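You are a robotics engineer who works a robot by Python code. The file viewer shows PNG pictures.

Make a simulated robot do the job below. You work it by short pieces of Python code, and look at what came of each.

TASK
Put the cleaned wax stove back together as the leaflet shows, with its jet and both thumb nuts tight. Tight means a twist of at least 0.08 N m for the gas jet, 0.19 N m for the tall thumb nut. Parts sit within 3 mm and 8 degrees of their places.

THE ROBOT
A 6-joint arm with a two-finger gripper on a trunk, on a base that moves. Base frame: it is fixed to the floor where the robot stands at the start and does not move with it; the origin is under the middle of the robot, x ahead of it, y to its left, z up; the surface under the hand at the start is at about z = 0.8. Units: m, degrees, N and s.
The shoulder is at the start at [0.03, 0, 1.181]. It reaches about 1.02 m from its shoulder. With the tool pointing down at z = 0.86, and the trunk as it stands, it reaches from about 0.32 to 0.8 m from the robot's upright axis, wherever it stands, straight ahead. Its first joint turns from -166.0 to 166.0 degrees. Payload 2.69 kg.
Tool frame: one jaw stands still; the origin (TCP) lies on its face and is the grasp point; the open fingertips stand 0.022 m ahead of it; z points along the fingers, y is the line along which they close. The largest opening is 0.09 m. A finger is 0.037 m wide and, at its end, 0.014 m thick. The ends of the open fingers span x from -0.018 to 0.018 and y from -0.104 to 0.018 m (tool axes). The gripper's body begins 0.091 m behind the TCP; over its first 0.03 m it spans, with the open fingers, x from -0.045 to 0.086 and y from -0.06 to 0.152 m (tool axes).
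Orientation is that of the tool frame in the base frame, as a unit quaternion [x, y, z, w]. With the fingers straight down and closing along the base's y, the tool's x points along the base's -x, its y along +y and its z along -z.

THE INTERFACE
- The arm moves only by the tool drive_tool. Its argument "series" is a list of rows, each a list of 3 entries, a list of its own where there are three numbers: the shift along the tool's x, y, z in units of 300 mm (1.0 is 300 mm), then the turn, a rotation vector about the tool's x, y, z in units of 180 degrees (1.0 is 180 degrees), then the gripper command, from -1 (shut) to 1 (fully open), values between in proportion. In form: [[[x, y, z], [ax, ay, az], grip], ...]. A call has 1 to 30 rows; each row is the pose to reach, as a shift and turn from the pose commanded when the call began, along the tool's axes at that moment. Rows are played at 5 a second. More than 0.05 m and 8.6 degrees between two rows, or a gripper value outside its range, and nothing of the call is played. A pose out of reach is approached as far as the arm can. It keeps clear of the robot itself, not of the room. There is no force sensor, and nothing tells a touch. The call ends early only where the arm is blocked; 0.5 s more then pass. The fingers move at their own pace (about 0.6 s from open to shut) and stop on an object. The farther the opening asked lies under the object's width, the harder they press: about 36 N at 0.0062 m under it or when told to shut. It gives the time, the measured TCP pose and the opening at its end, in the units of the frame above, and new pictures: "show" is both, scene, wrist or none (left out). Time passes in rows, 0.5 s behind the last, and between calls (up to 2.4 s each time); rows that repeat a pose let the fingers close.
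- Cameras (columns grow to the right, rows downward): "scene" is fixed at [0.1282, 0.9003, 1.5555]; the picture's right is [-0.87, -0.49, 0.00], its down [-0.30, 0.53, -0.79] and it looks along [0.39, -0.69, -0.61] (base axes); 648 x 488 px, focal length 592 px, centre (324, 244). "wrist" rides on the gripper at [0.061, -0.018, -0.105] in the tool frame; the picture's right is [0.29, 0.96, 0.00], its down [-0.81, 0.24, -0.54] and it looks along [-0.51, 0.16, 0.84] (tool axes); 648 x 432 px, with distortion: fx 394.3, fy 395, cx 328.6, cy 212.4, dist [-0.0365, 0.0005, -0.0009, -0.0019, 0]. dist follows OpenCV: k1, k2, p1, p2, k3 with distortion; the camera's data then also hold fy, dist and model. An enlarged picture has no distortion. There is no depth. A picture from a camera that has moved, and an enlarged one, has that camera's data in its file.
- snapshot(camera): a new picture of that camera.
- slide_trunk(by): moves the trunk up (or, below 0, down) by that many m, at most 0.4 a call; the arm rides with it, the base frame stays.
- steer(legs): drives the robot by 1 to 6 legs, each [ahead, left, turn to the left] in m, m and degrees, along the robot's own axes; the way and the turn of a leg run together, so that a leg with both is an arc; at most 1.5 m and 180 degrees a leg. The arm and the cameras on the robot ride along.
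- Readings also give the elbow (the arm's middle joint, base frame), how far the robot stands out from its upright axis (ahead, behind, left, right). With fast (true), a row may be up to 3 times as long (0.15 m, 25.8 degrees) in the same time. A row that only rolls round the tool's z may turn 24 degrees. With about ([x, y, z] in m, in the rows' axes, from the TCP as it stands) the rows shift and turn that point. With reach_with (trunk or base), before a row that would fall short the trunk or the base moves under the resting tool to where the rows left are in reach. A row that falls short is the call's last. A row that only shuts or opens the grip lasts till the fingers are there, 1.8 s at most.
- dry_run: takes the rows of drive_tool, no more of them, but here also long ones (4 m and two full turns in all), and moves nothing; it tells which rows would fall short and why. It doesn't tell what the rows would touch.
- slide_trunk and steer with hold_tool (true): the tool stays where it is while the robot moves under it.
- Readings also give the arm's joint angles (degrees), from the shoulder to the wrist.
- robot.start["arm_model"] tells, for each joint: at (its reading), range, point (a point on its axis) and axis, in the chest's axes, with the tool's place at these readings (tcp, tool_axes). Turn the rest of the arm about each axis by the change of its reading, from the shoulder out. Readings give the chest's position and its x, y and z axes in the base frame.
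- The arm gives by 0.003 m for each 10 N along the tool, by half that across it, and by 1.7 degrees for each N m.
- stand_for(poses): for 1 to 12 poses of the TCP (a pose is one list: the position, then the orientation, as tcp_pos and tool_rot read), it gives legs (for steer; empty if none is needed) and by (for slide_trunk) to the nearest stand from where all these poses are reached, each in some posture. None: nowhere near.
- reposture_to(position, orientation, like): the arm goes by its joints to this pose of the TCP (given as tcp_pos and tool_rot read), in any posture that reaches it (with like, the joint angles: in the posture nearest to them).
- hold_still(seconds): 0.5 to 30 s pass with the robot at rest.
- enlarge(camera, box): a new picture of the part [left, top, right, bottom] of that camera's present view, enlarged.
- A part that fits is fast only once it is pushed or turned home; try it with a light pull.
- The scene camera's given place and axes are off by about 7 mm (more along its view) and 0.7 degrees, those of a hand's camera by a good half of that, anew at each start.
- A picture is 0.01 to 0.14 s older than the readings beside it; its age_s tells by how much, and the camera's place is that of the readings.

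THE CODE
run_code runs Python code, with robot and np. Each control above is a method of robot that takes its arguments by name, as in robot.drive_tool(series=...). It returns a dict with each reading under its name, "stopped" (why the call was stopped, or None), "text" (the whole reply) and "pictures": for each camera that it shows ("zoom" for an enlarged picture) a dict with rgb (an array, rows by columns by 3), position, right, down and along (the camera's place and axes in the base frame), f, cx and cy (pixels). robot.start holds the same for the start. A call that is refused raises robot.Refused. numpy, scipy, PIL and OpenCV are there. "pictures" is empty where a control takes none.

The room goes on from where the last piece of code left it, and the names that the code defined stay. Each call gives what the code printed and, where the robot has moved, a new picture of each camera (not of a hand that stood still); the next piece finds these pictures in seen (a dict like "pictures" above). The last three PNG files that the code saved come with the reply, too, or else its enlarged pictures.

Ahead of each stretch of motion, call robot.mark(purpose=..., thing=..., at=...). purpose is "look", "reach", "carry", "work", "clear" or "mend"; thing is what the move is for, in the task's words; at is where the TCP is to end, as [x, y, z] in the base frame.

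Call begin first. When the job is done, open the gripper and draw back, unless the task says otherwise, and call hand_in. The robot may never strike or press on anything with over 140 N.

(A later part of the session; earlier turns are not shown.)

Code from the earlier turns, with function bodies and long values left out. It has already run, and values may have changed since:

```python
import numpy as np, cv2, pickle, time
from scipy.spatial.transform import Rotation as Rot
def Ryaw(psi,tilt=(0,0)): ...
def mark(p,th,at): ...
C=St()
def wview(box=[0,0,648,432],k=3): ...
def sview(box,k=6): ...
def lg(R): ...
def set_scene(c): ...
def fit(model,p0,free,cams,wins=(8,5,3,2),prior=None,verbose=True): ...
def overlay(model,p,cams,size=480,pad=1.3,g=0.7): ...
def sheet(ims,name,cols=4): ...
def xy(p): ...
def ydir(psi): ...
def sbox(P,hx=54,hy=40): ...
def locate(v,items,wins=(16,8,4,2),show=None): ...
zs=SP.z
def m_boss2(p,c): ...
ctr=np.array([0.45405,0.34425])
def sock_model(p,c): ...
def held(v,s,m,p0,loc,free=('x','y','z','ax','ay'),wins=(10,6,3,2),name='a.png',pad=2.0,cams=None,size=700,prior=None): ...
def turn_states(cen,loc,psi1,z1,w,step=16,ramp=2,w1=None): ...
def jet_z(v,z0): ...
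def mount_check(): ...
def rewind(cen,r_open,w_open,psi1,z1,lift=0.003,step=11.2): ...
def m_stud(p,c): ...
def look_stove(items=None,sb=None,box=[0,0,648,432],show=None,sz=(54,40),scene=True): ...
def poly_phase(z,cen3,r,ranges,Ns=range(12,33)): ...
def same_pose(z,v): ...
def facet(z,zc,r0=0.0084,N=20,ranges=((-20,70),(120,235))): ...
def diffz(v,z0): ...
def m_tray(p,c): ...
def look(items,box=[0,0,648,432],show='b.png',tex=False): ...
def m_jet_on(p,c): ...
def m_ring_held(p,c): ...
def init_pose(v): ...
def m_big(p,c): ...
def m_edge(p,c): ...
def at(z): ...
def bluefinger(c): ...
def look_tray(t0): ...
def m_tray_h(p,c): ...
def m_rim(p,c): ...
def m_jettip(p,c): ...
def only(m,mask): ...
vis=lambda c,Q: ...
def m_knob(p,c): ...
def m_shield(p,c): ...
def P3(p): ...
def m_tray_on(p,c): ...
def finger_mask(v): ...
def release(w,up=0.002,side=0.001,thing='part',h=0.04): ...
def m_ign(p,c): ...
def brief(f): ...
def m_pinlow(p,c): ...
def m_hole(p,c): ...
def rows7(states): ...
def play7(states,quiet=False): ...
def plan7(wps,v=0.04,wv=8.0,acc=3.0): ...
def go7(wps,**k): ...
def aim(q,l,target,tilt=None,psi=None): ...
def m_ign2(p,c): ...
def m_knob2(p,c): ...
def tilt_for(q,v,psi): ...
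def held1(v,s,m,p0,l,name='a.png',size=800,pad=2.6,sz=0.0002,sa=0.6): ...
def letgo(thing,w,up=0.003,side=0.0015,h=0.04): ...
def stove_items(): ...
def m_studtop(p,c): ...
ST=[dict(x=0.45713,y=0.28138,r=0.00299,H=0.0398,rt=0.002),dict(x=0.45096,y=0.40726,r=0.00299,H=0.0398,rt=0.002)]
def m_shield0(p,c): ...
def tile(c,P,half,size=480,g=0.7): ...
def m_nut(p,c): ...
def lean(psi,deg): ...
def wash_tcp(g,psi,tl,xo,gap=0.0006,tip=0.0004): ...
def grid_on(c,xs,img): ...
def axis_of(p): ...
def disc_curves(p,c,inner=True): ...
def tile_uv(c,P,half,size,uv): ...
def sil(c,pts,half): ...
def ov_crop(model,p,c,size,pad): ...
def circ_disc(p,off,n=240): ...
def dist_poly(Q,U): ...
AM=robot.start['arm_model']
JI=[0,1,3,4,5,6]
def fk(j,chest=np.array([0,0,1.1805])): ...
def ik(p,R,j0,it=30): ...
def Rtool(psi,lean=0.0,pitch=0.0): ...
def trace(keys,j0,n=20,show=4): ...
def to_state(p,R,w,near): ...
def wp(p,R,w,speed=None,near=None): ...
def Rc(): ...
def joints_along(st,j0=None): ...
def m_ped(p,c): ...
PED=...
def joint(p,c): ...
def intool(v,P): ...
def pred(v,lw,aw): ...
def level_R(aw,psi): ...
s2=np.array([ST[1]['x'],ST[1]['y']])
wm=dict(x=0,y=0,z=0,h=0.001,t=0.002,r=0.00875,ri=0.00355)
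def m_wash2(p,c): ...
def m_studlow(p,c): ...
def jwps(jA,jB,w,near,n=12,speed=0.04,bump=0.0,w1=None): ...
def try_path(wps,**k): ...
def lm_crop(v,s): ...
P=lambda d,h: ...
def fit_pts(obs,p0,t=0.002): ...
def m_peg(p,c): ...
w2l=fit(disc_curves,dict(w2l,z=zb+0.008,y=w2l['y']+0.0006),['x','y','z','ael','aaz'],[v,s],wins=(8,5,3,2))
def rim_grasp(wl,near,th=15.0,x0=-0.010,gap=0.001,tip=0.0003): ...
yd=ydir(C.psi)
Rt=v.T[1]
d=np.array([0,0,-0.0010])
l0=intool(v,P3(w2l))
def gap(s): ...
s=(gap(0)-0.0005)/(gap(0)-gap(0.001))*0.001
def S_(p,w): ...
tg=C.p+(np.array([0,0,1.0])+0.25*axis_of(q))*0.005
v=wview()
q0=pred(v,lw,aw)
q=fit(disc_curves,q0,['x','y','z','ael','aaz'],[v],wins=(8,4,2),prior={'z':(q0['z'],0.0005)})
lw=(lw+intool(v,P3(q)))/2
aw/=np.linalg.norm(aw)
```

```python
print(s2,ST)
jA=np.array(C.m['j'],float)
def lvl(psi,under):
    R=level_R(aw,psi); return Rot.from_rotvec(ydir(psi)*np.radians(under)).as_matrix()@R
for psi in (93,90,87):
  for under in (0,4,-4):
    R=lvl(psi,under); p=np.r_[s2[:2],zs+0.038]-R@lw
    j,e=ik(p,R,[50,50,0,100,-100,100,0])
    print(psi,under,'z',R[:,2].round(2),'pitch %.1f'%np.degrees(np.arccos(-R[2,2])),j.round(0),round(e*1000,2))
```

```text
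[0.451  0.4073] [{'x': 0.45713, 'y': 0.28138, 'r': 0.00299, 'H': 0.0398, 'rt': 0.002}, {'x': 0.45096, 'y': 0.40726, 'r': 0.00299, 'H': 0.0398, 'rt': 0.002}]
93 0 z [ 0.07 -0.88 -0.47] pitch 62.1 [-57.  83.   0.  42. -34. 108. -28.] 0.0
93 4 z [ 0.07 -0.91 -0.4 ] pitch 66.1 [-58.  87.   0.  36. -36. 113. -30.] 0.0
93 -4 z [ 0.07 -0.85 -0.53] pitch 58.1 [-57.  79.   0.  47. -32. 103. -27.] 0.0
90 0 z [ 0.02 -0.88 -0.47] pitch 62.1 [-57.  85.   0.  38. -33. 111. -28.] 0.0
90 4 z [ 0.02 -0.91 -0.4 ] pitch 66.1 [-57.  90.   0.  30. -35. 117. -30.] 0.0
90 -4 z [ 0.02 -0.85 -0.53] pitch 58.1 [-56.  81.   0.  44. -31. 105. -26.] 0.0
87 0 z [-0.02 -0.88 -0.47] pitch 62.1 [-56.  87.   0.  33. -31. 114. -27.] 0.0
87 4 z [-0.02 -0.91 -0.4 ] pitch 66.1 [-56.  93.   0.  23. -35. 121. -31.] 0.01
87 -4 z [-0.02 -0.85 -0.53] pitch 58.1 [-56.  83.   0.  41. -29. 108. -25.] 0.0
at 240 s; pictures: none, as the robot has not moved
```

```python
def clear_wall(R,p):
    pts=np.array([[x,y,0.022] for x in np.linspace(-0.0185,0.0185,38) for y in (0,0.004,0.008)])@R.T+p
    m=pts[:,2]<zs+0.0505
    return (np.hypot(*(pts[m,:2]-ctr[:2]).T).min()-0.0434)*1000,(pts[:,2].min()-zs)*1000
for psi in (93,90,87):
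  for under in (2,0,-2,-4):
    R=lvl(psi,under); p=np.r_[s2[:2],zs+0.038]-R@lw; print(psi,under,np.round(clear_wall(R,p),1))
Rw=lvl(90,-1); pw=np.r_[s2[:2],zs+0.038]-Rw@lw
ph=pw+[0,0.003,0.014]-np.array([-0.0005,0.0003,0.0018])
p1=C.p+[0,0.004,0.034]
j1,_=ik(p1,Rc(),jA); jB,e=ik(ph+[0,0.01,0.025],Rw,[50,50,0,100,-100,100,0]); print(j1.round(0),jB.round(0),e)
ws=jwps(j1,jB,C.w,C.psi,n=14,speed=0.042,bump=0.02)
wps=[(p1,C.psi,C.w,0.02)]+ws+[wp(ph,Rw,C.w,0.012,ws[-1][1])]
st,J,ok=try_path(wps,wv=7.5)
for s_,j_ in zip(st,J): print(s_[:3].round(3),s_[3].round(0),s_[5:].round(0),j_.round(0))
```

```text
93 2 [ 2.5 24.5]
93 0 [ 1.7 24.3]
93 -2 [ 0.8 24.1]
93 -4 [ 0.4 23.9]
90 2 [ 3.2 24.5]
90 0 [ 2.4 24.3]
90 -2 [ 1.6 24.1]
90 -4 [ 1.1 23.9]
87 2 [ 4.  24.5]
87 0 [ 3.2 24.3]
87 -2 [ 2.4 24.1]
87 -4 [ 2.  23.9]
[  23.   39.    0.  139. -101.  -15.  101.] [-57.  82.   0.  37. -33. 113. -29.] 2.4467405051274968e-06
29 would fall short: row 7 (row 7: the arm can't take that pose from this posture; short by 0.031 m and 7.0 degrees; another posture of the arm reaches t
[ 0.366 -0.078  0.842] -23.0 [14. -6.] [ 23.  44. 137. -87. -15.  87.   0.]
[ 0.367 -0.076  0.856] -23.0 [14. -6.] [ 23.  41. 138. -93. -15.  93.   0.]
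[ 0.376 -0.078  0.868] -21.0 [12. -6.] [ 22.  39. 137. -99. -14.  99.   0.]
[ 0.402 -0.086  0.866] -17.0 [ 8. -7.] [ 19.  40. 135. -99. -10.  98.   0.]
[ 0.434 -0.095  0.861] -12.0 [ 3. -8.] [  16.   41.  131. -101.   -5.   97.    0.]
[ 0.466 -0.1    0.859] -7.0 [ -2. -10.] [  13.   42.  127. -169.   -1.  163.    0.]
[ 0.498 -0.102  0.859] -2.0 [ -7. -11.] [  10.   44.  123. -259.   -5.  250.    0.]
[ 0.53  -0.1    0.861] 4.0 [-12. -12.] [   7.   46.  119. -261.  -11.  249.    0.]
[ 0.562 -0.093  0.865] 9.0 [-17. -14.] [   3.   47.  115. -259.  -16.  245.    0.]
[ 0.592 -0.08   0.87 ] 14.0 [-22. -15.] [  -1.   49.  110. -257.  -22.  240.    0.]
[ 0.619 -0.062  0.877] 19.0 [-27. -17.] [  -5.   51.  105. -255.  -29.  234.    0.]
[ 0.642 -0.036  0.885] 25.0 [-32. -18.] [  -9.   53.  100. -252.  -36.  228.    0.]
[ 0.66  -0.003  0.894] 30.0 [-36. -18.] [ -13.   56.   94. -248.  -43.  221.    0.]
[0.671 0.035 0.902] 35.0 [-41. -18.] [ -18.   58.   89. -245.  -50.  214.    0.]
[0.673 0.074 0.909] 40.0 [-44. -18.] [ -22.   61.   83. -242.  -57.  207.    0.]
[0.669 0.115 0.914] 45.0 [-47. -17.] [ -26.   63.   78. -238.  -64.  201.    0.]
[0.658 0.154 0.918] 49.0 [-50. -16.] [ -30.   65.   73. -235.  -70.  195.    0.]
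[0.644 0.192 0.921] 54.0 [-52. -14.] [ -34.   67.   69. -232.  -76.  189.    0.]
[0.625 0.228 0.924] 58.0 [-54. -13.] [ -37.   69.   64. -229.  -81.  183.    0.]
[0.604 0.263 0.925] 62.0 [-55. -11.] [ -40.   71.   60. -227.  -86.  178.    0.]
[0.58  0.296 0.927] 66.0 [-56. -10.] [ -43.   73.   56. -224.  -91.  173.    0.]
[0.553 0.327 0.928] 71.0 [-57.  -8.] [ -46.   75.   52. -222.  -96.  168.    0.]
[0.524 0.356 0.93 ] 75.0 [-58.  -6.] [ -49.   77.   48. -219. -101.  163.    0.]
[0.494 0.384 0.932] 80.0 [-59.  -4.] [ -52.   79.   44. -216. -105.  159.    0.]
[0.463 0.408 0.933] 85.0 [-60.  -3.] [ -55.   80.   41. -214. -110.  154.    0.]
[0.445 0.421 0.93 ] 88.0 [-61.  -2.] [ -57.   82.   38. -213. -112.  152.    0.]
[0.442 0.419 0.92 ] 88.0 [-61.  -2.] [ -57.   82.   39. -212. -111.  152.    0.]
[0.442 0.416 0.912] 88.0 [-61.  -2.] [ -57.   83.   40. -212. -110.  152.    0.]
[0.442 0.415 0.91 ] 88.0 [-61.  -2.] [ -57.   83.   40. -212. -110.  152.    0.]
at 240 s; pictures: scene, wrist
```

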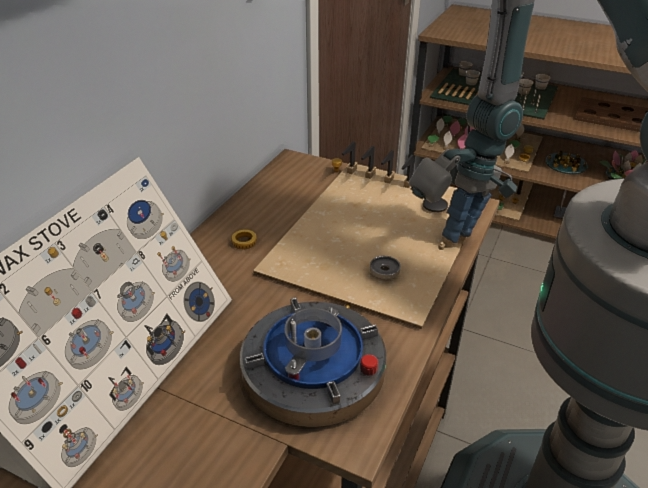

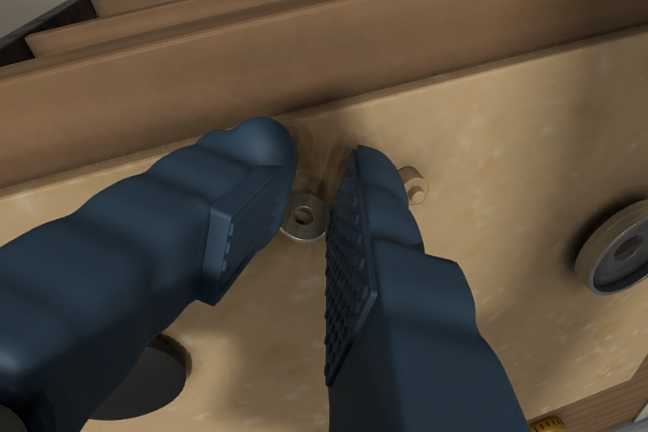

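```python
from scipy.interpolate import splprep,splev,PchipInterpolator
def pos_ik(p,j):
    j=np.array(j,float)
    for _ in range(30):
        q_,Q_,ax,pts=fk(j); e=p-q_
        if np.linalg.norm(e)<1e-6: break
        Jm=np.cross(ax[:3],q_-pts[:3]).T; d=np.linalg.solve(Jm.T@Jm+1e-6*np.eye(3),Jm.T@e); d*=min(1,0.3/np.abs(d).max()); j[JI[:3]]+=np.degrees(d)
    return j,Q_
def bez(Pts,u):
    from math import comb
    n=len(Pts)-1; u=np.atleast_1d(u)[:,None]
    return sum(comb(n,k)*u**k*(1-u)**(n-k)*np.array(Pts[k]) for k in range(n+1))
def wrist_path(Pts,jA,jB,w0,w1,near,ua=0.0,ub=1.0,v=0.04,wv=7.8,ramp=2.5,ph=0.0,slow_end=None,u5=None):
    """Bezier positions, wrist joints blended between u=ua..ub; returns row states"""
    U=np.linspace(0,1,400); X=bez(Pts,U); j=np.array(jA,float); S=[]; JJ=[]; Qs=[]
    for u,p in zip(U,X):
        f=np.clip((u-ua)/(ub-ua),0,1); f=0.5*f+0.5*(3*f*f-2*f**3); j[4:]=jA[4:]+(jB[4:]-jA[4:])*f
        if u5 is not None: 
            g=np.clip((u-u5[0])/(u5[1]-u5[0]),0,1); g=3*g*g-2*g**3; j5=jA[4]+(jB[4]-jA[4])*g; j[6]-=(j5-j[4]); j[4]=j5
        j,Q_=pos_ik(p,j); s=to_state(p,Q_,w0+(w1-w0)*f,near); near=s[3]; S.append(s); JJ.append(j.copy()); Qs.append(Q_)
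    S=np.array(S); JJ=np.array(JJ)
    da=np.array([np.degrees(np.linalg.norm(lg(a.T@b))) for a,b in zip(Qs[:-1],Qs[1:])]); dp=np.linalg.norm(np.diff(X,axis=0),axis=1)
    T=np.r_[0,np.cumsum(np.maximum(dp/v,da/wv))]; n=int(np.ceil(T[-1]+ramp+ph))
    vel=np.minimum(1,np.minimum((np.arange(n)+0.7)/ramp,(n-np.arange(n)-0.4)/ramp)); tq=np.cumsum(vel); tq*=T[-1]/tq[-1]
    return np.stack([np.interp(tq,T,S[:,k]) for k in range(7)],1),np.stack([np.interp(tq,T,JJ[:,k]) for k in range(7)],1)
jA,_=ik(C.p,Rc(),C.m['j']); jB,e=ik(ph,Rw,[-57,82,0,37,-33,113,-29]); print(jA.round(0),jB.round(0))
Pts=[C.p,C.p+[0,0,0.07],C.p+[0.04,0.08,0.09],ph+[0.03,-0.12,0.04],ph+[0,0.02,0.06],ph]
for phs in (0,1,2):
    st,JJ=wrist_path(Pts,jA,jB,C.w,C.w,C.psi,ua=0.04,ub=0.9,ph=phs)
    t_=robot.dry_run(series=rows7(st[:30]))['text']; print(len(st),t_[:200]); print(JJ[:,5].round(0))
    if 'every row' in t_: break
J=joints_along(st)
for s_,j_,k_ in zip(st,JJ,J): print(s_[:3].round(3),s_[3].round(0),s_[5:].round(0),j_.round(0),k_[3:].round(0))
```

```text
[ 23.  45.   0. 137. -86. -15.  85.] [-57.  83.   0.  40. -32. 110. -28.]
24 every row is in reach
[-15. -12.  -8.  -4.   0.   4.   9.  13.  17.  22.  27.  32.  37.  42.  49.  56.  64.  72.  81.  89.  98. 108. 110. 110.]
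[ 0.367 -0.077  0.849] -23.0 [13. -7.] [ 23.  43.   0. 138. -86. -15.  85.] [-86. -15.  85.   0.]
[ 0.368 -0.073  0.862] -19.0 [11. -6.] [ 21.  40.   0. 139. -85. -12.  83.] [-85. -12.  83.   0.]
[ 0.371 -0.066  0.873] -13.0 [ 7. -6.] [ 16.  37.   0. 140. -83.  -8.  79.] [-83.  -8.  79.   0.]
[ 0.375 -0.056  0.882] -6.0 [ 3. -5.] [ 12.  36.   0. 141. -81.  -4.  75.] [-81.  -4.  75.   0.]
[ 0.379 -0.045  0.889] 0.0 [-1. -5.] [  7.  34.   0. 141. -79.   0.  72.] [-81.   0.  73.   0.]
[ 0.383 -0.033  0.895] 7.0 [-5. -5.] [  3.  33.   0. 141. -77.   4.  68.] [-77.   4.  68.   0.]
[ 0.387 -0.019  0.901] 14.0 [-8. -5.] [ -2.  33.   0. 140. -76.   9.  64.] [-76.   9.  64.   0.]
[ 0.391 -0.005  0.906] 20.0 [-12.  -6.] [ -7.  33.   0. 140. -74.  13.  60.] [-74.  13.  60.   0.]
[0.395 0.011 0.91 ] 27.0 [-16.  -7.] [-12.  33.   0. 139. -72.  17.  56.] [-72.  17.  56.   0.]
[0.399 0.028 0.914] 33.0 [-19.  -8.] [-17.  33.   0. 137. -70.  22.  52.] [-70.  22.  52.   0.]
[0.404 0.046 0.918] 40.0 [-23.  -9.] [-22.  34.   0. 135. -68.  27.  48.] [-68.  27.  48.   0.]
[0.408 0.066 0.922] 46.0 [-27. -11.] [-27.  35.   0. 133. -66.  32.  43.] [-66.  32.  43.   0.]
[0.413 0.088 0.926] 53.0 [-31. -13.] [-32.  37.   0. 131. -64.  37.  39.] [-64.  37.  39.   0.]
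[0.418 0.112 0.929] 59.0 [-35. -15.] [-36.  39.   0. 127. -61.  42.  34.] [-61.  42.  34.   0.]
[0.423 0.139 0.933] 65.0 [-39. -17.] [-41.  42.   0. 123. -59.  49.  28.] [-59.  49.  28.   0.]
[0.428 0.171 0.936] 71.0 [-43. -19.] [-45.  45.   0. 117. -56.  56.  22.] [-56.  56.  22.   0.]
[0.433 0.208 0.94 ] 76.0 [-48. -20.] [-49.  49.   0. 109. -52.  64.  14.] [-52.  64.  14.   0.]
[0.438 0.247 0.943] 80.0 [-53. -20.] [-52.  53.   0. 100. -48.  72.   7.] [-48.  72.   7.   0.]
[0.442 0.286 0.945] 83.0 [-57. -18.] [-54.  58.   0.  90. -45.  81.  -1.] [-45.  81.  -1.   0.]
[0.445 0.326 0.946] 85.0 [-60. -14.] [-55.  63.   0.  78. -41.  89.  -9.] [-41.  89.  -9.   0.]
[0.446 0.365 0.945] 86.0 [-62.  -9.] [-56.  69.   0.  65. -37.  98. -17.] [-37.  98. -17.   0.]
[0.444 0.402 0.937] 87.0 [-62.  -3.] [-56.  77.   0.  48. -33. 108. -26.] [-33. 108. -26.   0.]
[0.442 0.417 0.919] 88.0 [-61.  -2.] [-57.  82.   0.  40. -32. 110. -28.] [-32. 110. -28.   0.]
[0.442 0.415 0.91 ] 88.0 [-61.  -2.] [-57.  83.   0.  40. -32. 110. -28.] [-32. 110. -28.   0.]
at 240 s; pictures: scene, wrist
```

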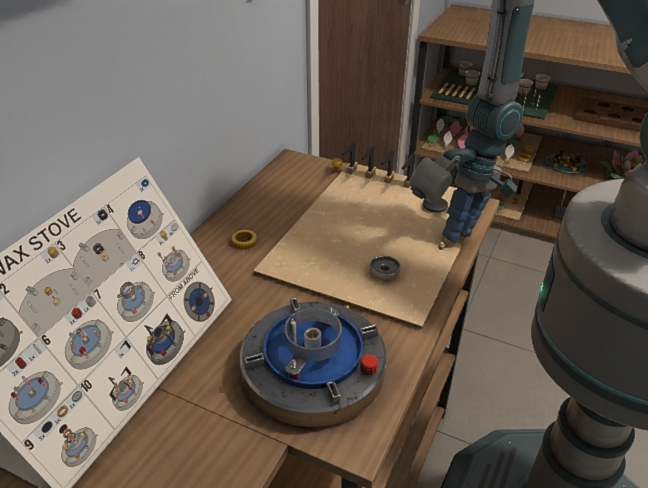

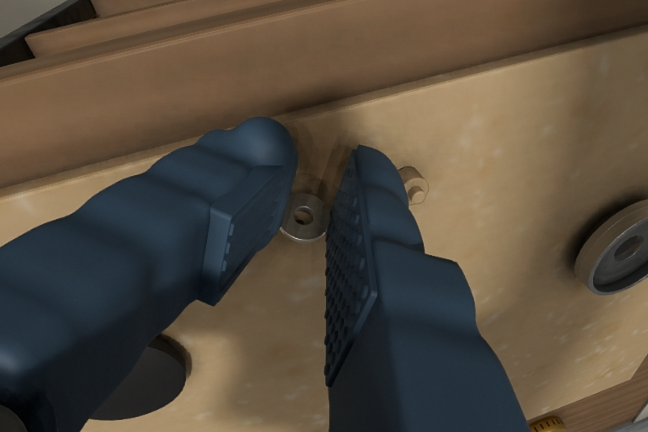

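```python
st2=np.array(list(st[:-3])+[st[-3],(st[-3]+st[-2])/2+[0,0.003,0.001,0,0,0,0],st[-2],(st[-2]*0.3+st[-1]*0.7),st[-1]])
print(robot.dry_run(series=rows7(st2))['text'][:80])
mark('carry','washer',st2[-1][:3])
play7(st2); print(np.round(C.m['j']))
v=wview(); init_pose(v); v.occ=finger_mask(v)
s=set_scene(sview(sbox(np.r_[s2[:2],zs+0.04])))
q0=pred(v,lw,aw); print(q0)
sheet([tile(v,P3(q0),420,900),tile(s,P3(q0),200,900)],'a.png')
```

```text
every row is in reach
t 246.9 cmd [0.4418 0.4151 0.91  ] yaw 88.2 | meas-cmd mm [-0.29  1.21  0.78] deg [-0.07 -0.1   0.08] | w 15.0 (cmd 14.5) j7 -26.3 chest z 1.1803
[-57.  81.   0.  43. -32. 109. -26.]
cam in read tool [ 0.0622 -0.0171 -0.1045]  in cmd tool [ 0.0623 -0.0166 -0.106 ]
{'x': np.float64(0.45097548023208983), 'y': np.float64(0.41053514861856527), 'z': np.float64(0.8978987478721263), 'ael': np.float64(88.95861687399537), 'aaz': np.float64(-96.27468534629648), 't': 0.002, 'r': 0.00875}
at 247 s; pictures: scene, wrist, a.png
```

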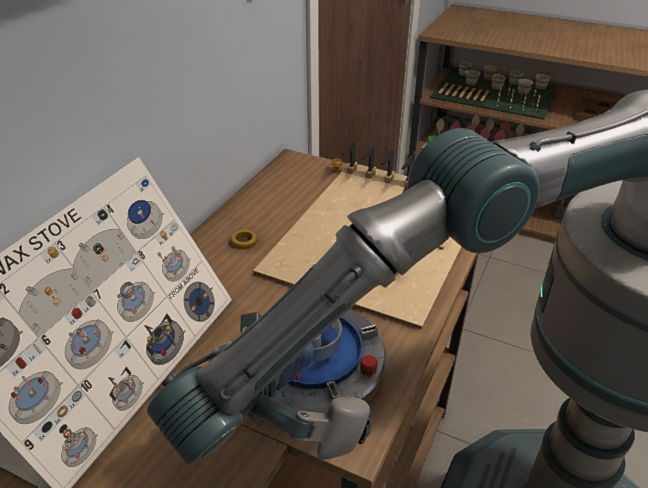

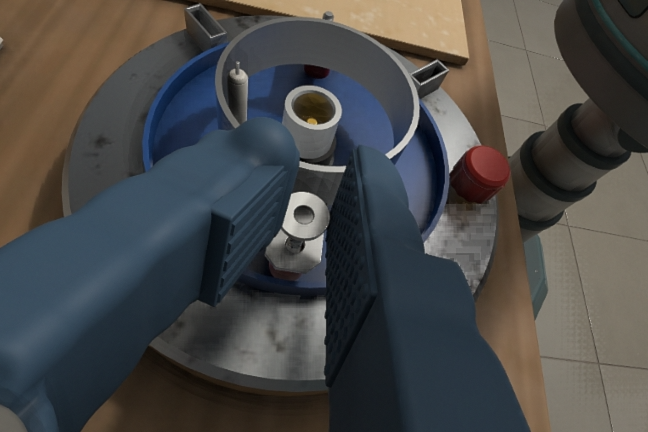

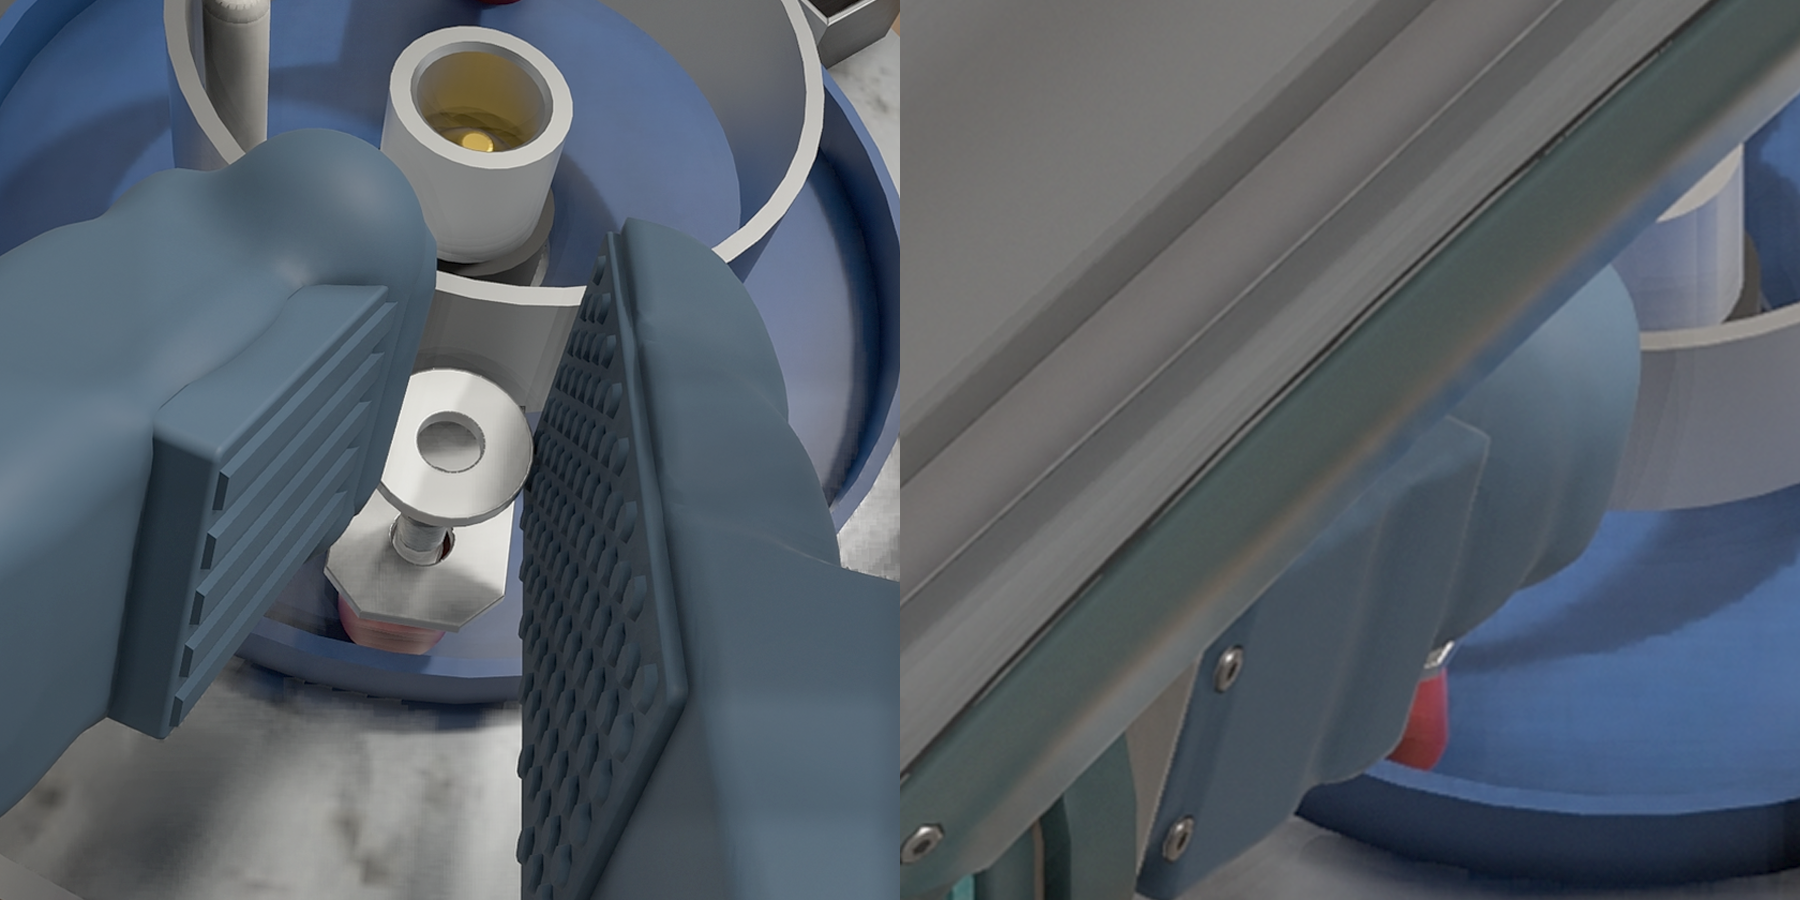

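```python
v,s=look_stove(show='b.png',scene=False) if True else None
print(C.err*1000)
q0=pred(v,lw,aw); print({k:round(float(x),4) for k,x in q0.items()}, (q0['z']-zs)*1000)
print(wm)
qw=dict(wm); qw.update(x=q0['x'],y=q0['y'],z=q0['z'])
print(qw)
```

```text
cam in read tool [ 0.0622 -0.0171 -0.1045]  in cmd tool [ 0.0623 -0.0166 -0.106 ]
dx=-0.35(0.01) dy=-1.27(0.01) dz=1.03(0.01) | med px 0.43
true tcp [0.4409 0.4144 0.9123] true-cmd mm [-0.87 -0.72  2.28]
[0.1984 1.0534 0.8152]
{'x': 0.4506, 'y': 0.4093, 'z': 0.8989, 'ael': 88.9586, 'aaz': -96.2747, 't': 0.002, 'r': 0.0088} 52.497053526586626
{'x': 0, 'y': 0, 'z': 0, 'h': 0.001, 't': 0.002, 'r': 0.00875, 'ri': 0.00355}
{'x': np.float64(0.4506279429774237), 'y': np.float64(0.40926837549318235), 'z': np.float64(0.8989323876060845), 'h': 0.001, 't': 0.002, 'r': 0.00875, 'ri': 0.00355}
at 247 s; pictures: b.png
```

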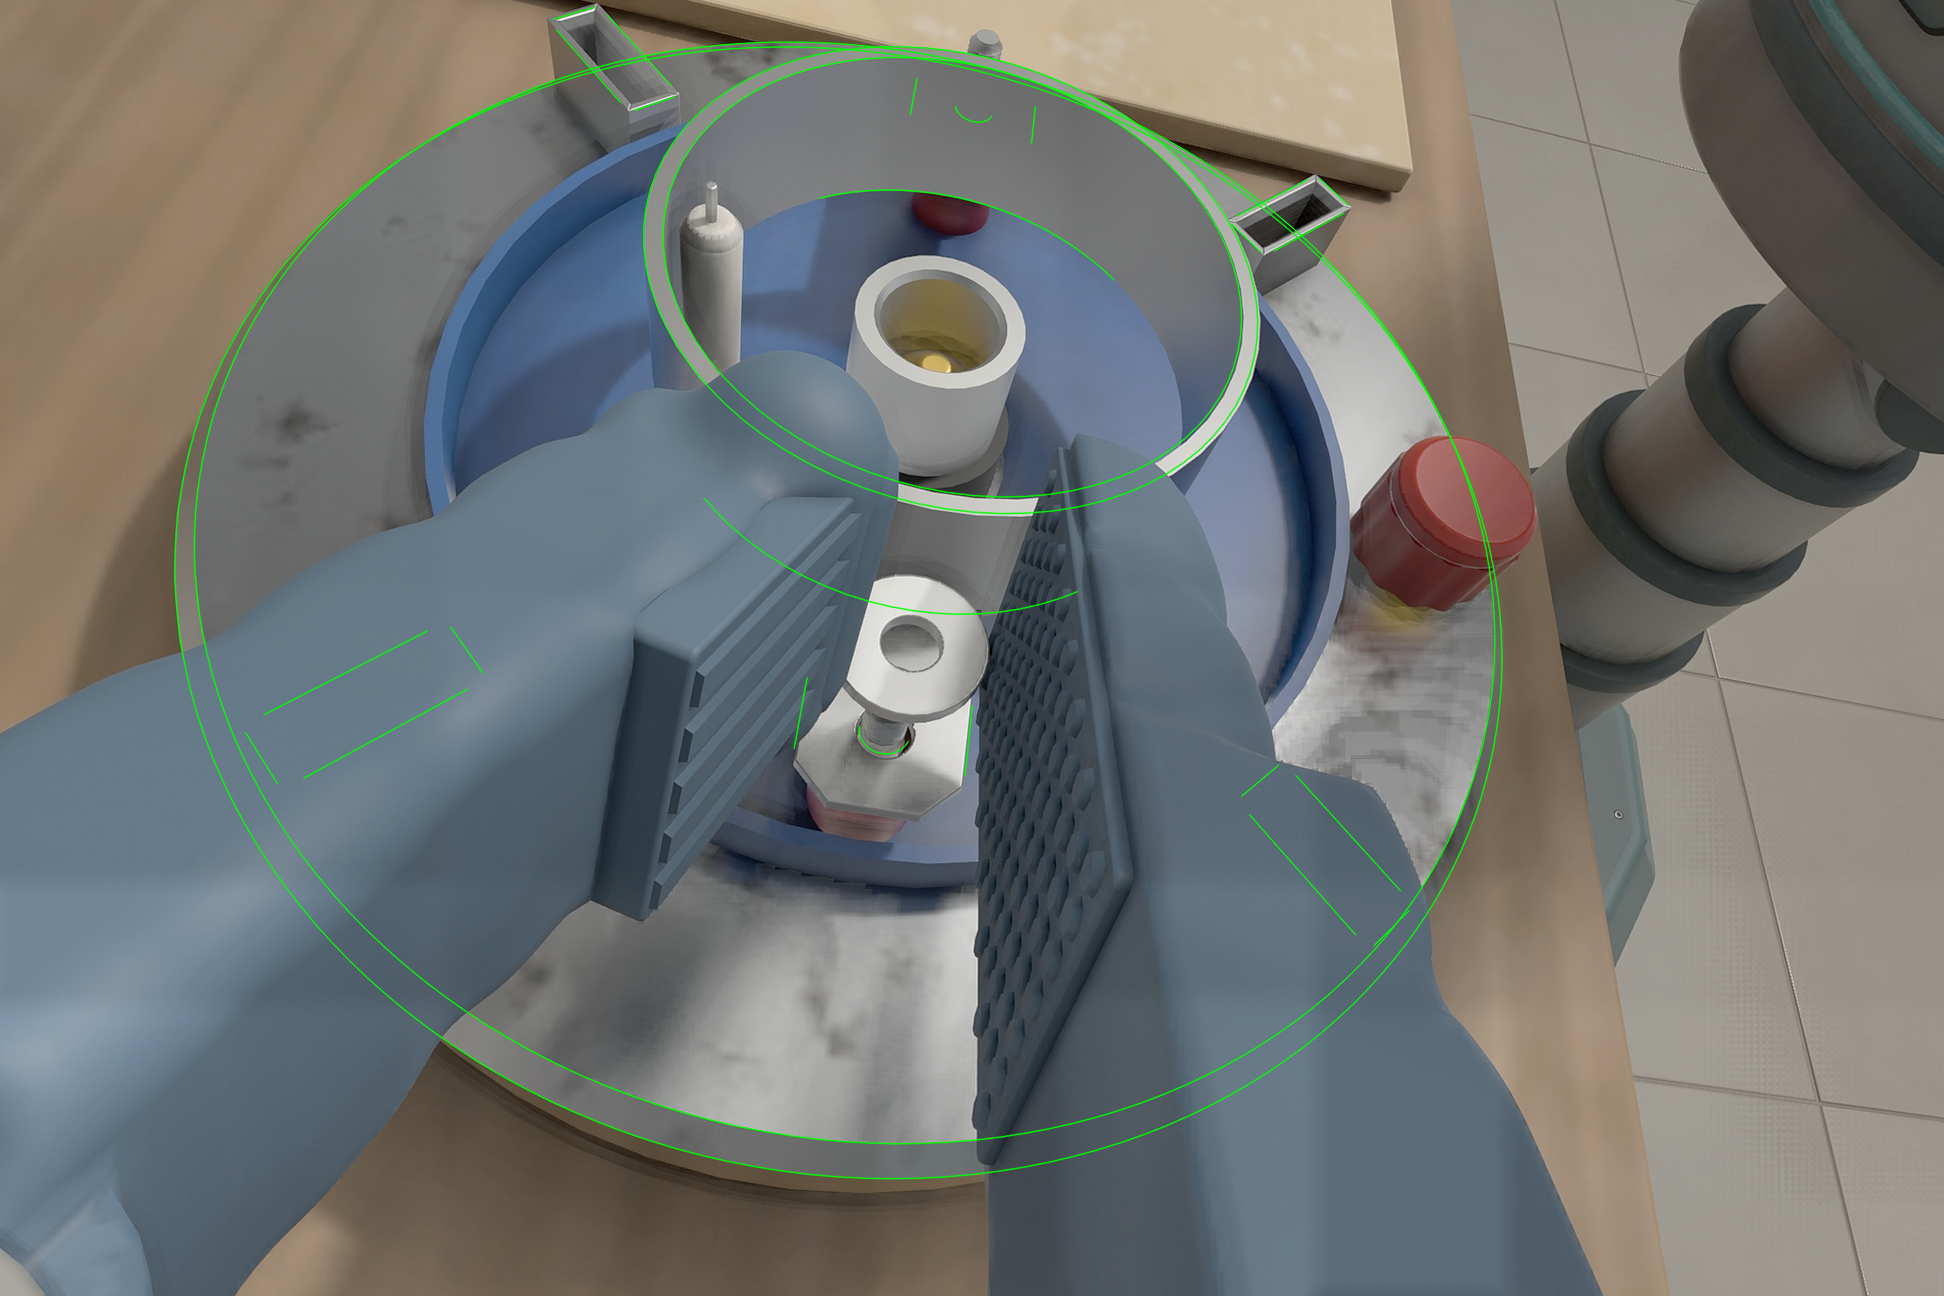

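```python
q=fit(disc_curves,q0,['x','y','z'],[v],wins=(6,3,2),prior={'z':(q0['z'],0.0003)})
print(intool(v,P3(q))*1000)
tg=C.p+np.r_[s2[:2],zs+0.0422]-P3(q)
mark('carry','washer',tg)
go7([(tg+[0,0,0.004],C.psi,C.w,0.004),(tg,C.psi,C.w,0.002)],acc=2)
v,s=look_stove(show=None,scene=False)
q0=pred(v,lw,aw); q=fit(disc_curves,q0,['x','y','z'],[v],wins=(6,3,2),prior={'z':(q0['z'],0.0003)})
print((P3(q)-np.r_[s2[:2],zs])*1000,intool(v,P3(q))*1000)
def both(p,c): return disc_curves(q,c)+m_studtop(dict(ST[1],z=zs),c)
try: ims=[tile(v,P3(q),130,900),overlay(both,q,[v],size=900,pad=1.5)[0]]
except Exception as e: print(e); ims=[tile(v,P3(q),130,900)]
sheet(ims,'a.png')
```

```text
x=450.90(0.02) y=408.83(0.05) z=898.93(0.09) | med px 0.30
[-9.4664 -9.2307 11.5887]
t 248.2 cmd [0.4419 0.4135 0.8997] yaw 88.2 | meas-cmd mm [0.25 0.97 2.37] deg [-0.07 -0.1   0.08] | w 15.0 (cmd 14.5) j7 -26.0 chest z 1.1803
cam in read tool [ 0.0619 -0.0174 -0.1047]  in cmd tool [ 0.0634 -0.0175 -0.1067]
dx=-0.73(0.01) dy=-1.85(0.01) dz=1.22(0.01) | med px 0.43
true tcp [0.4411 0.4122 0.9032] true-cmd mm [-0.77 -1.31  3.44]
x=451.03(0.02) y=406.68(0.05) z=889.81(0.09) | med px 0.41
[ 0.0678 -0.5826 43.3708] [-9.4385 -9.1999 11.5882]
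at 248 s; pictures: scene, wrist, a.png
```

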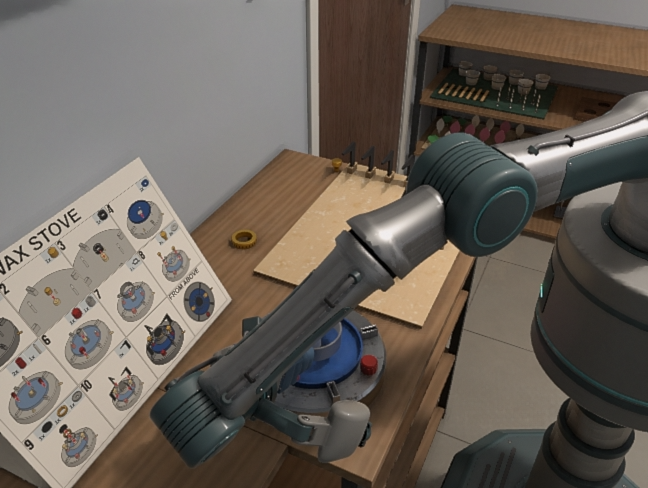

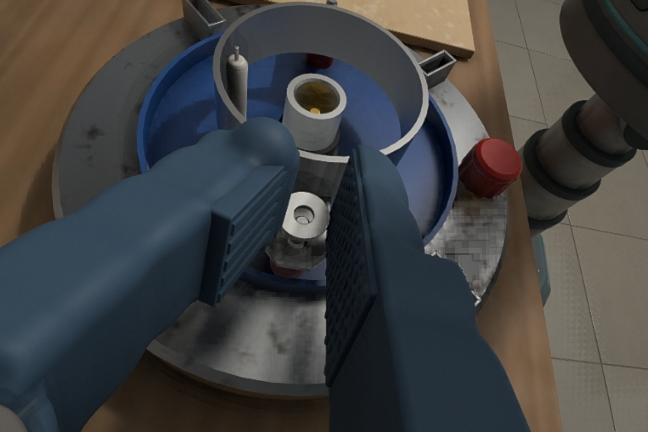

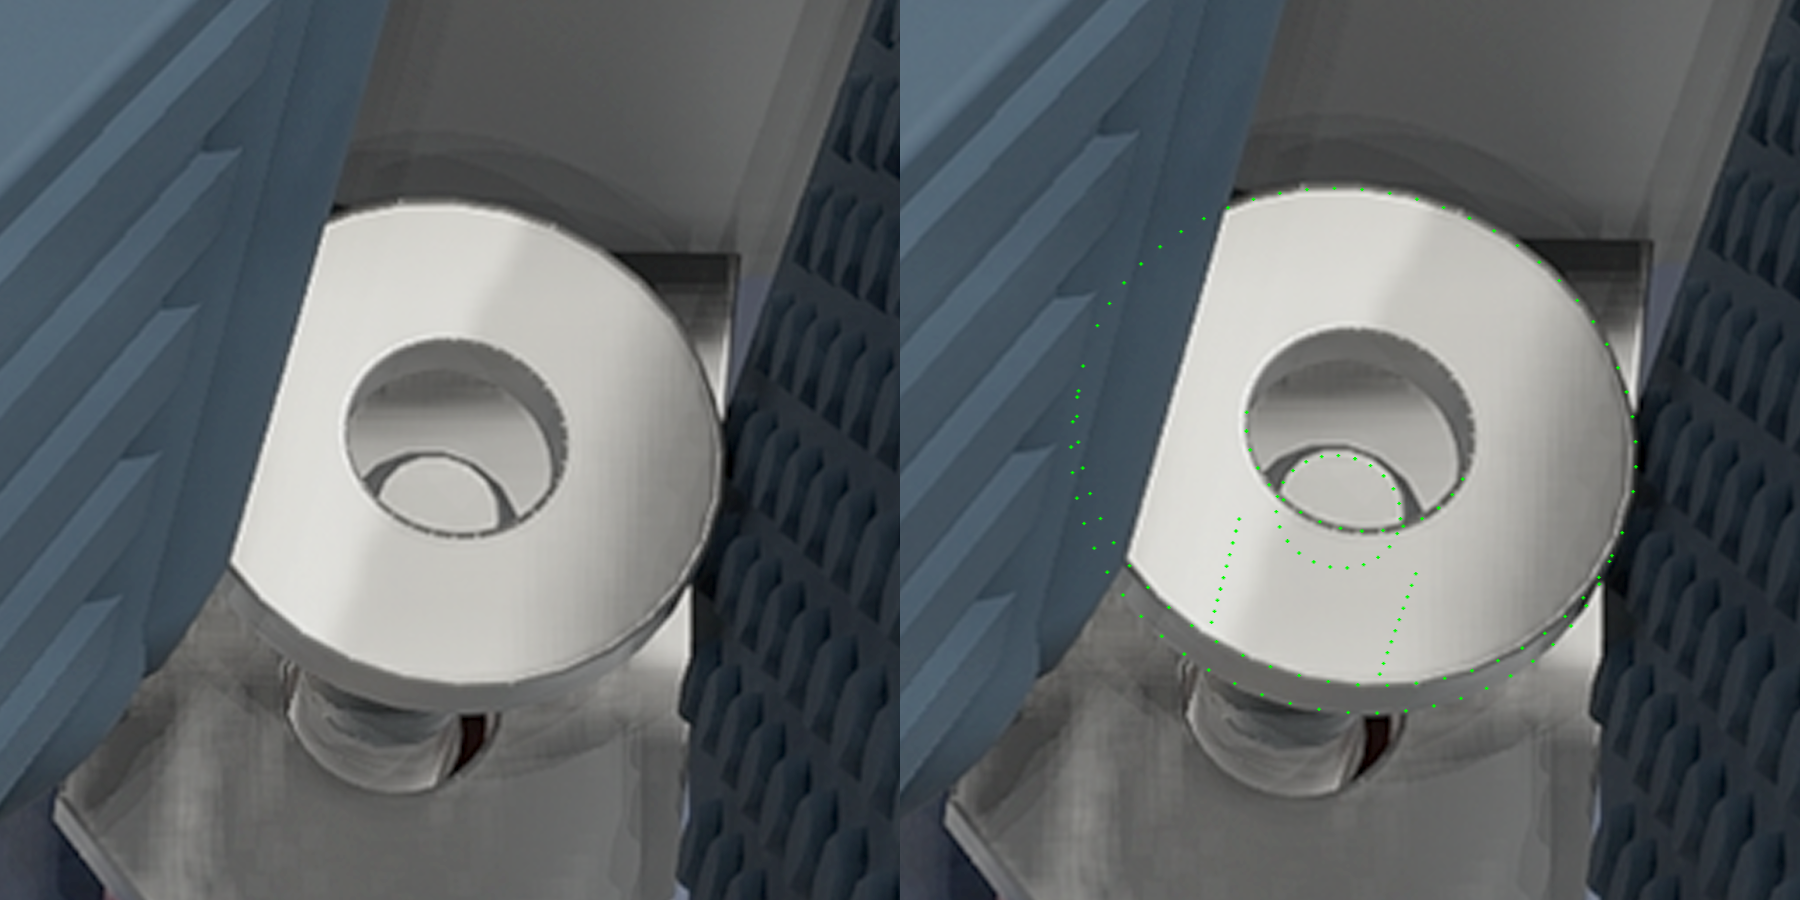

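```python
tg=C.p+np.r_[s2[:2],zs+0.0380]-P3(q)
mark('carry','washer',tg)
go7([(tg+[0,0,0.004],C.psi,C.w,0.002),(tg,C.psi,C.w,0.0018)],acc=2)
v,s=look_stove(show=None,scene=False)
q0=pred(v,lw,aw); q=fit(disc_curves,q0,['x','y','z'],[v],wins=(6,3,2),prior={'z':(q0['z'],0.0003)})
print((P3(q)-np.r_[s2[:2],zs])*1000,intool(v,P3(q))*1000)
sheet([tile(v,P3(q),130,900),overlay(both,q,[v],size=900,pad=1.5)[0]],'a.png')
```

```text
t 249.3 cmd [0.4418 0.4141 0.8944] yaw 88.2 | meas-cmd mm [ 0.31 -1.01  2.24] deg [-0.07 -0.1   0.08] | w 15.0 (cmd 14.5) j7 -26.1 chest z 1.1803
cam in read tool [ 0.0601 -0.0162 -0.1054]  in cmd tool [ 0.0624 -0.0164 -0.1057]
dx=-0.05(0.01) dy=-0.98(0.01) dz=1.44(0.01) | med px 0.42
true tcp [0.4413 0.4129 0.8975] true-cmd mm [-0.48 -1.23  3.12]
x=451.20(0.02) y=407.27(0.05) z=884.17(0.09) | med px 0.43
[ 0.2392  0.0074 37.7372] [-9.3367 -9.1781 11.6189]
at 249 s; pictures: scene, wrist, a.png
```

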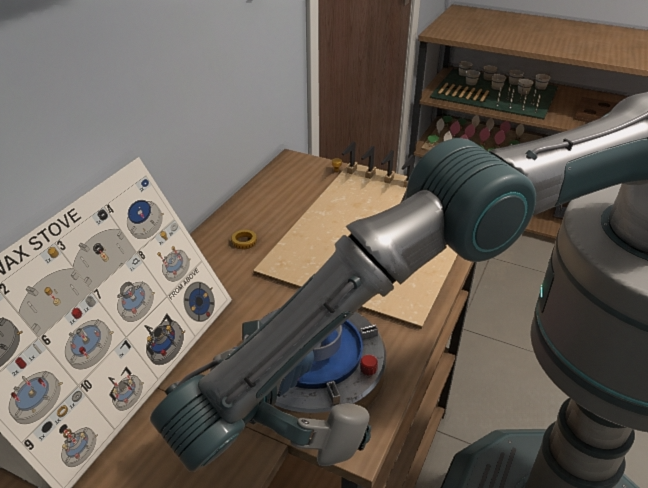

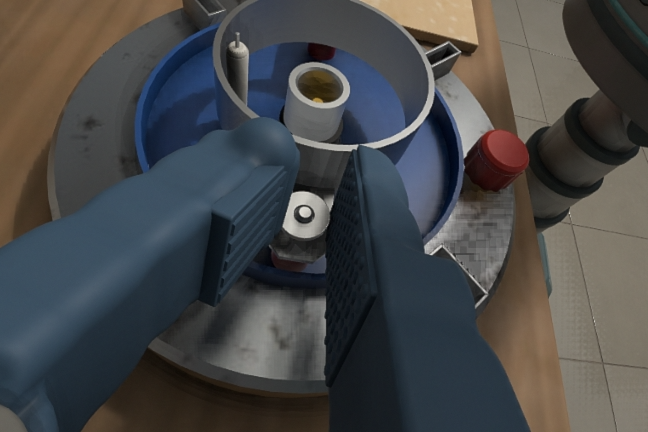

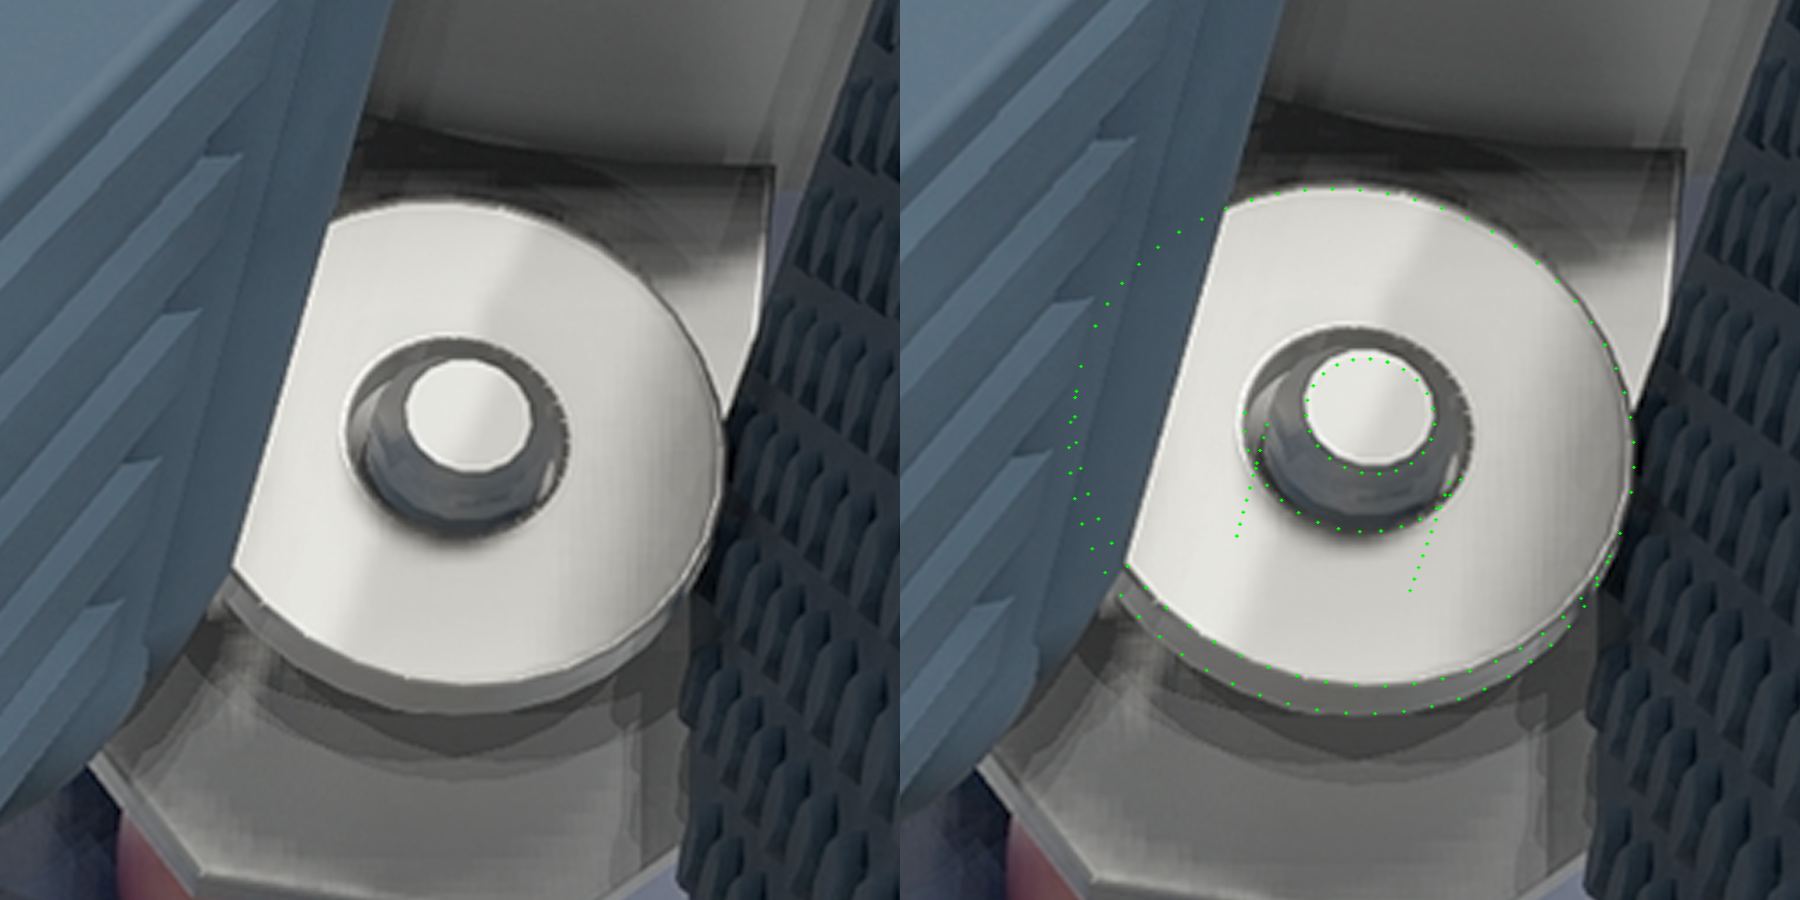

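```python
tg=C.p+Rc()[:,1]*0.0012
mark('clear','washer',tg)
play7([np.r_[C.p-[0,0,0.0004],C.psi,0.018,C.tilt],np.r_[(C.p+tg)/2-[0,0,0.0004],C.psi,0.022,C.tilt],np.r_[tg,C.psi,0.022,C.tilt]])
v,s=look_stove(show=None,scene=False)
qq=dict(x=s2[0],y=s2[1],z=zs+0.0266,ael=89.9,aaz=0,t=0.002,r=0.00875)
sheet([tile(v,P3(qq),160,900),overlay(disc_curves,qq,[v],size=900,pad=2)[0]],'a.png')
```

```text
t 250.7 cmd [0.4406 0.4141 0.8943] yaw 88.2 | meas-cmd mm [-0.79  0.09  1.01] deg [0.05 0.16 0.03] | w 22.2 (cmd 22.0) j7 -26.2 chest z 1.1803
cam in read tool [ 0.0616 -0.0182 -0.1064]  in cmd tool [ 0.0625 -0.0177 -0.107 ]
dx=0.22(0.01) dy=-1.04(0.01) dz=1.28(0.01) | med px 0.46
true tcp [0.4404 0.4135 0.8972] true-cmd mm [-0.22 -0.64  2.86]
at 251 s; pictures: scene, wrist, a.png
```

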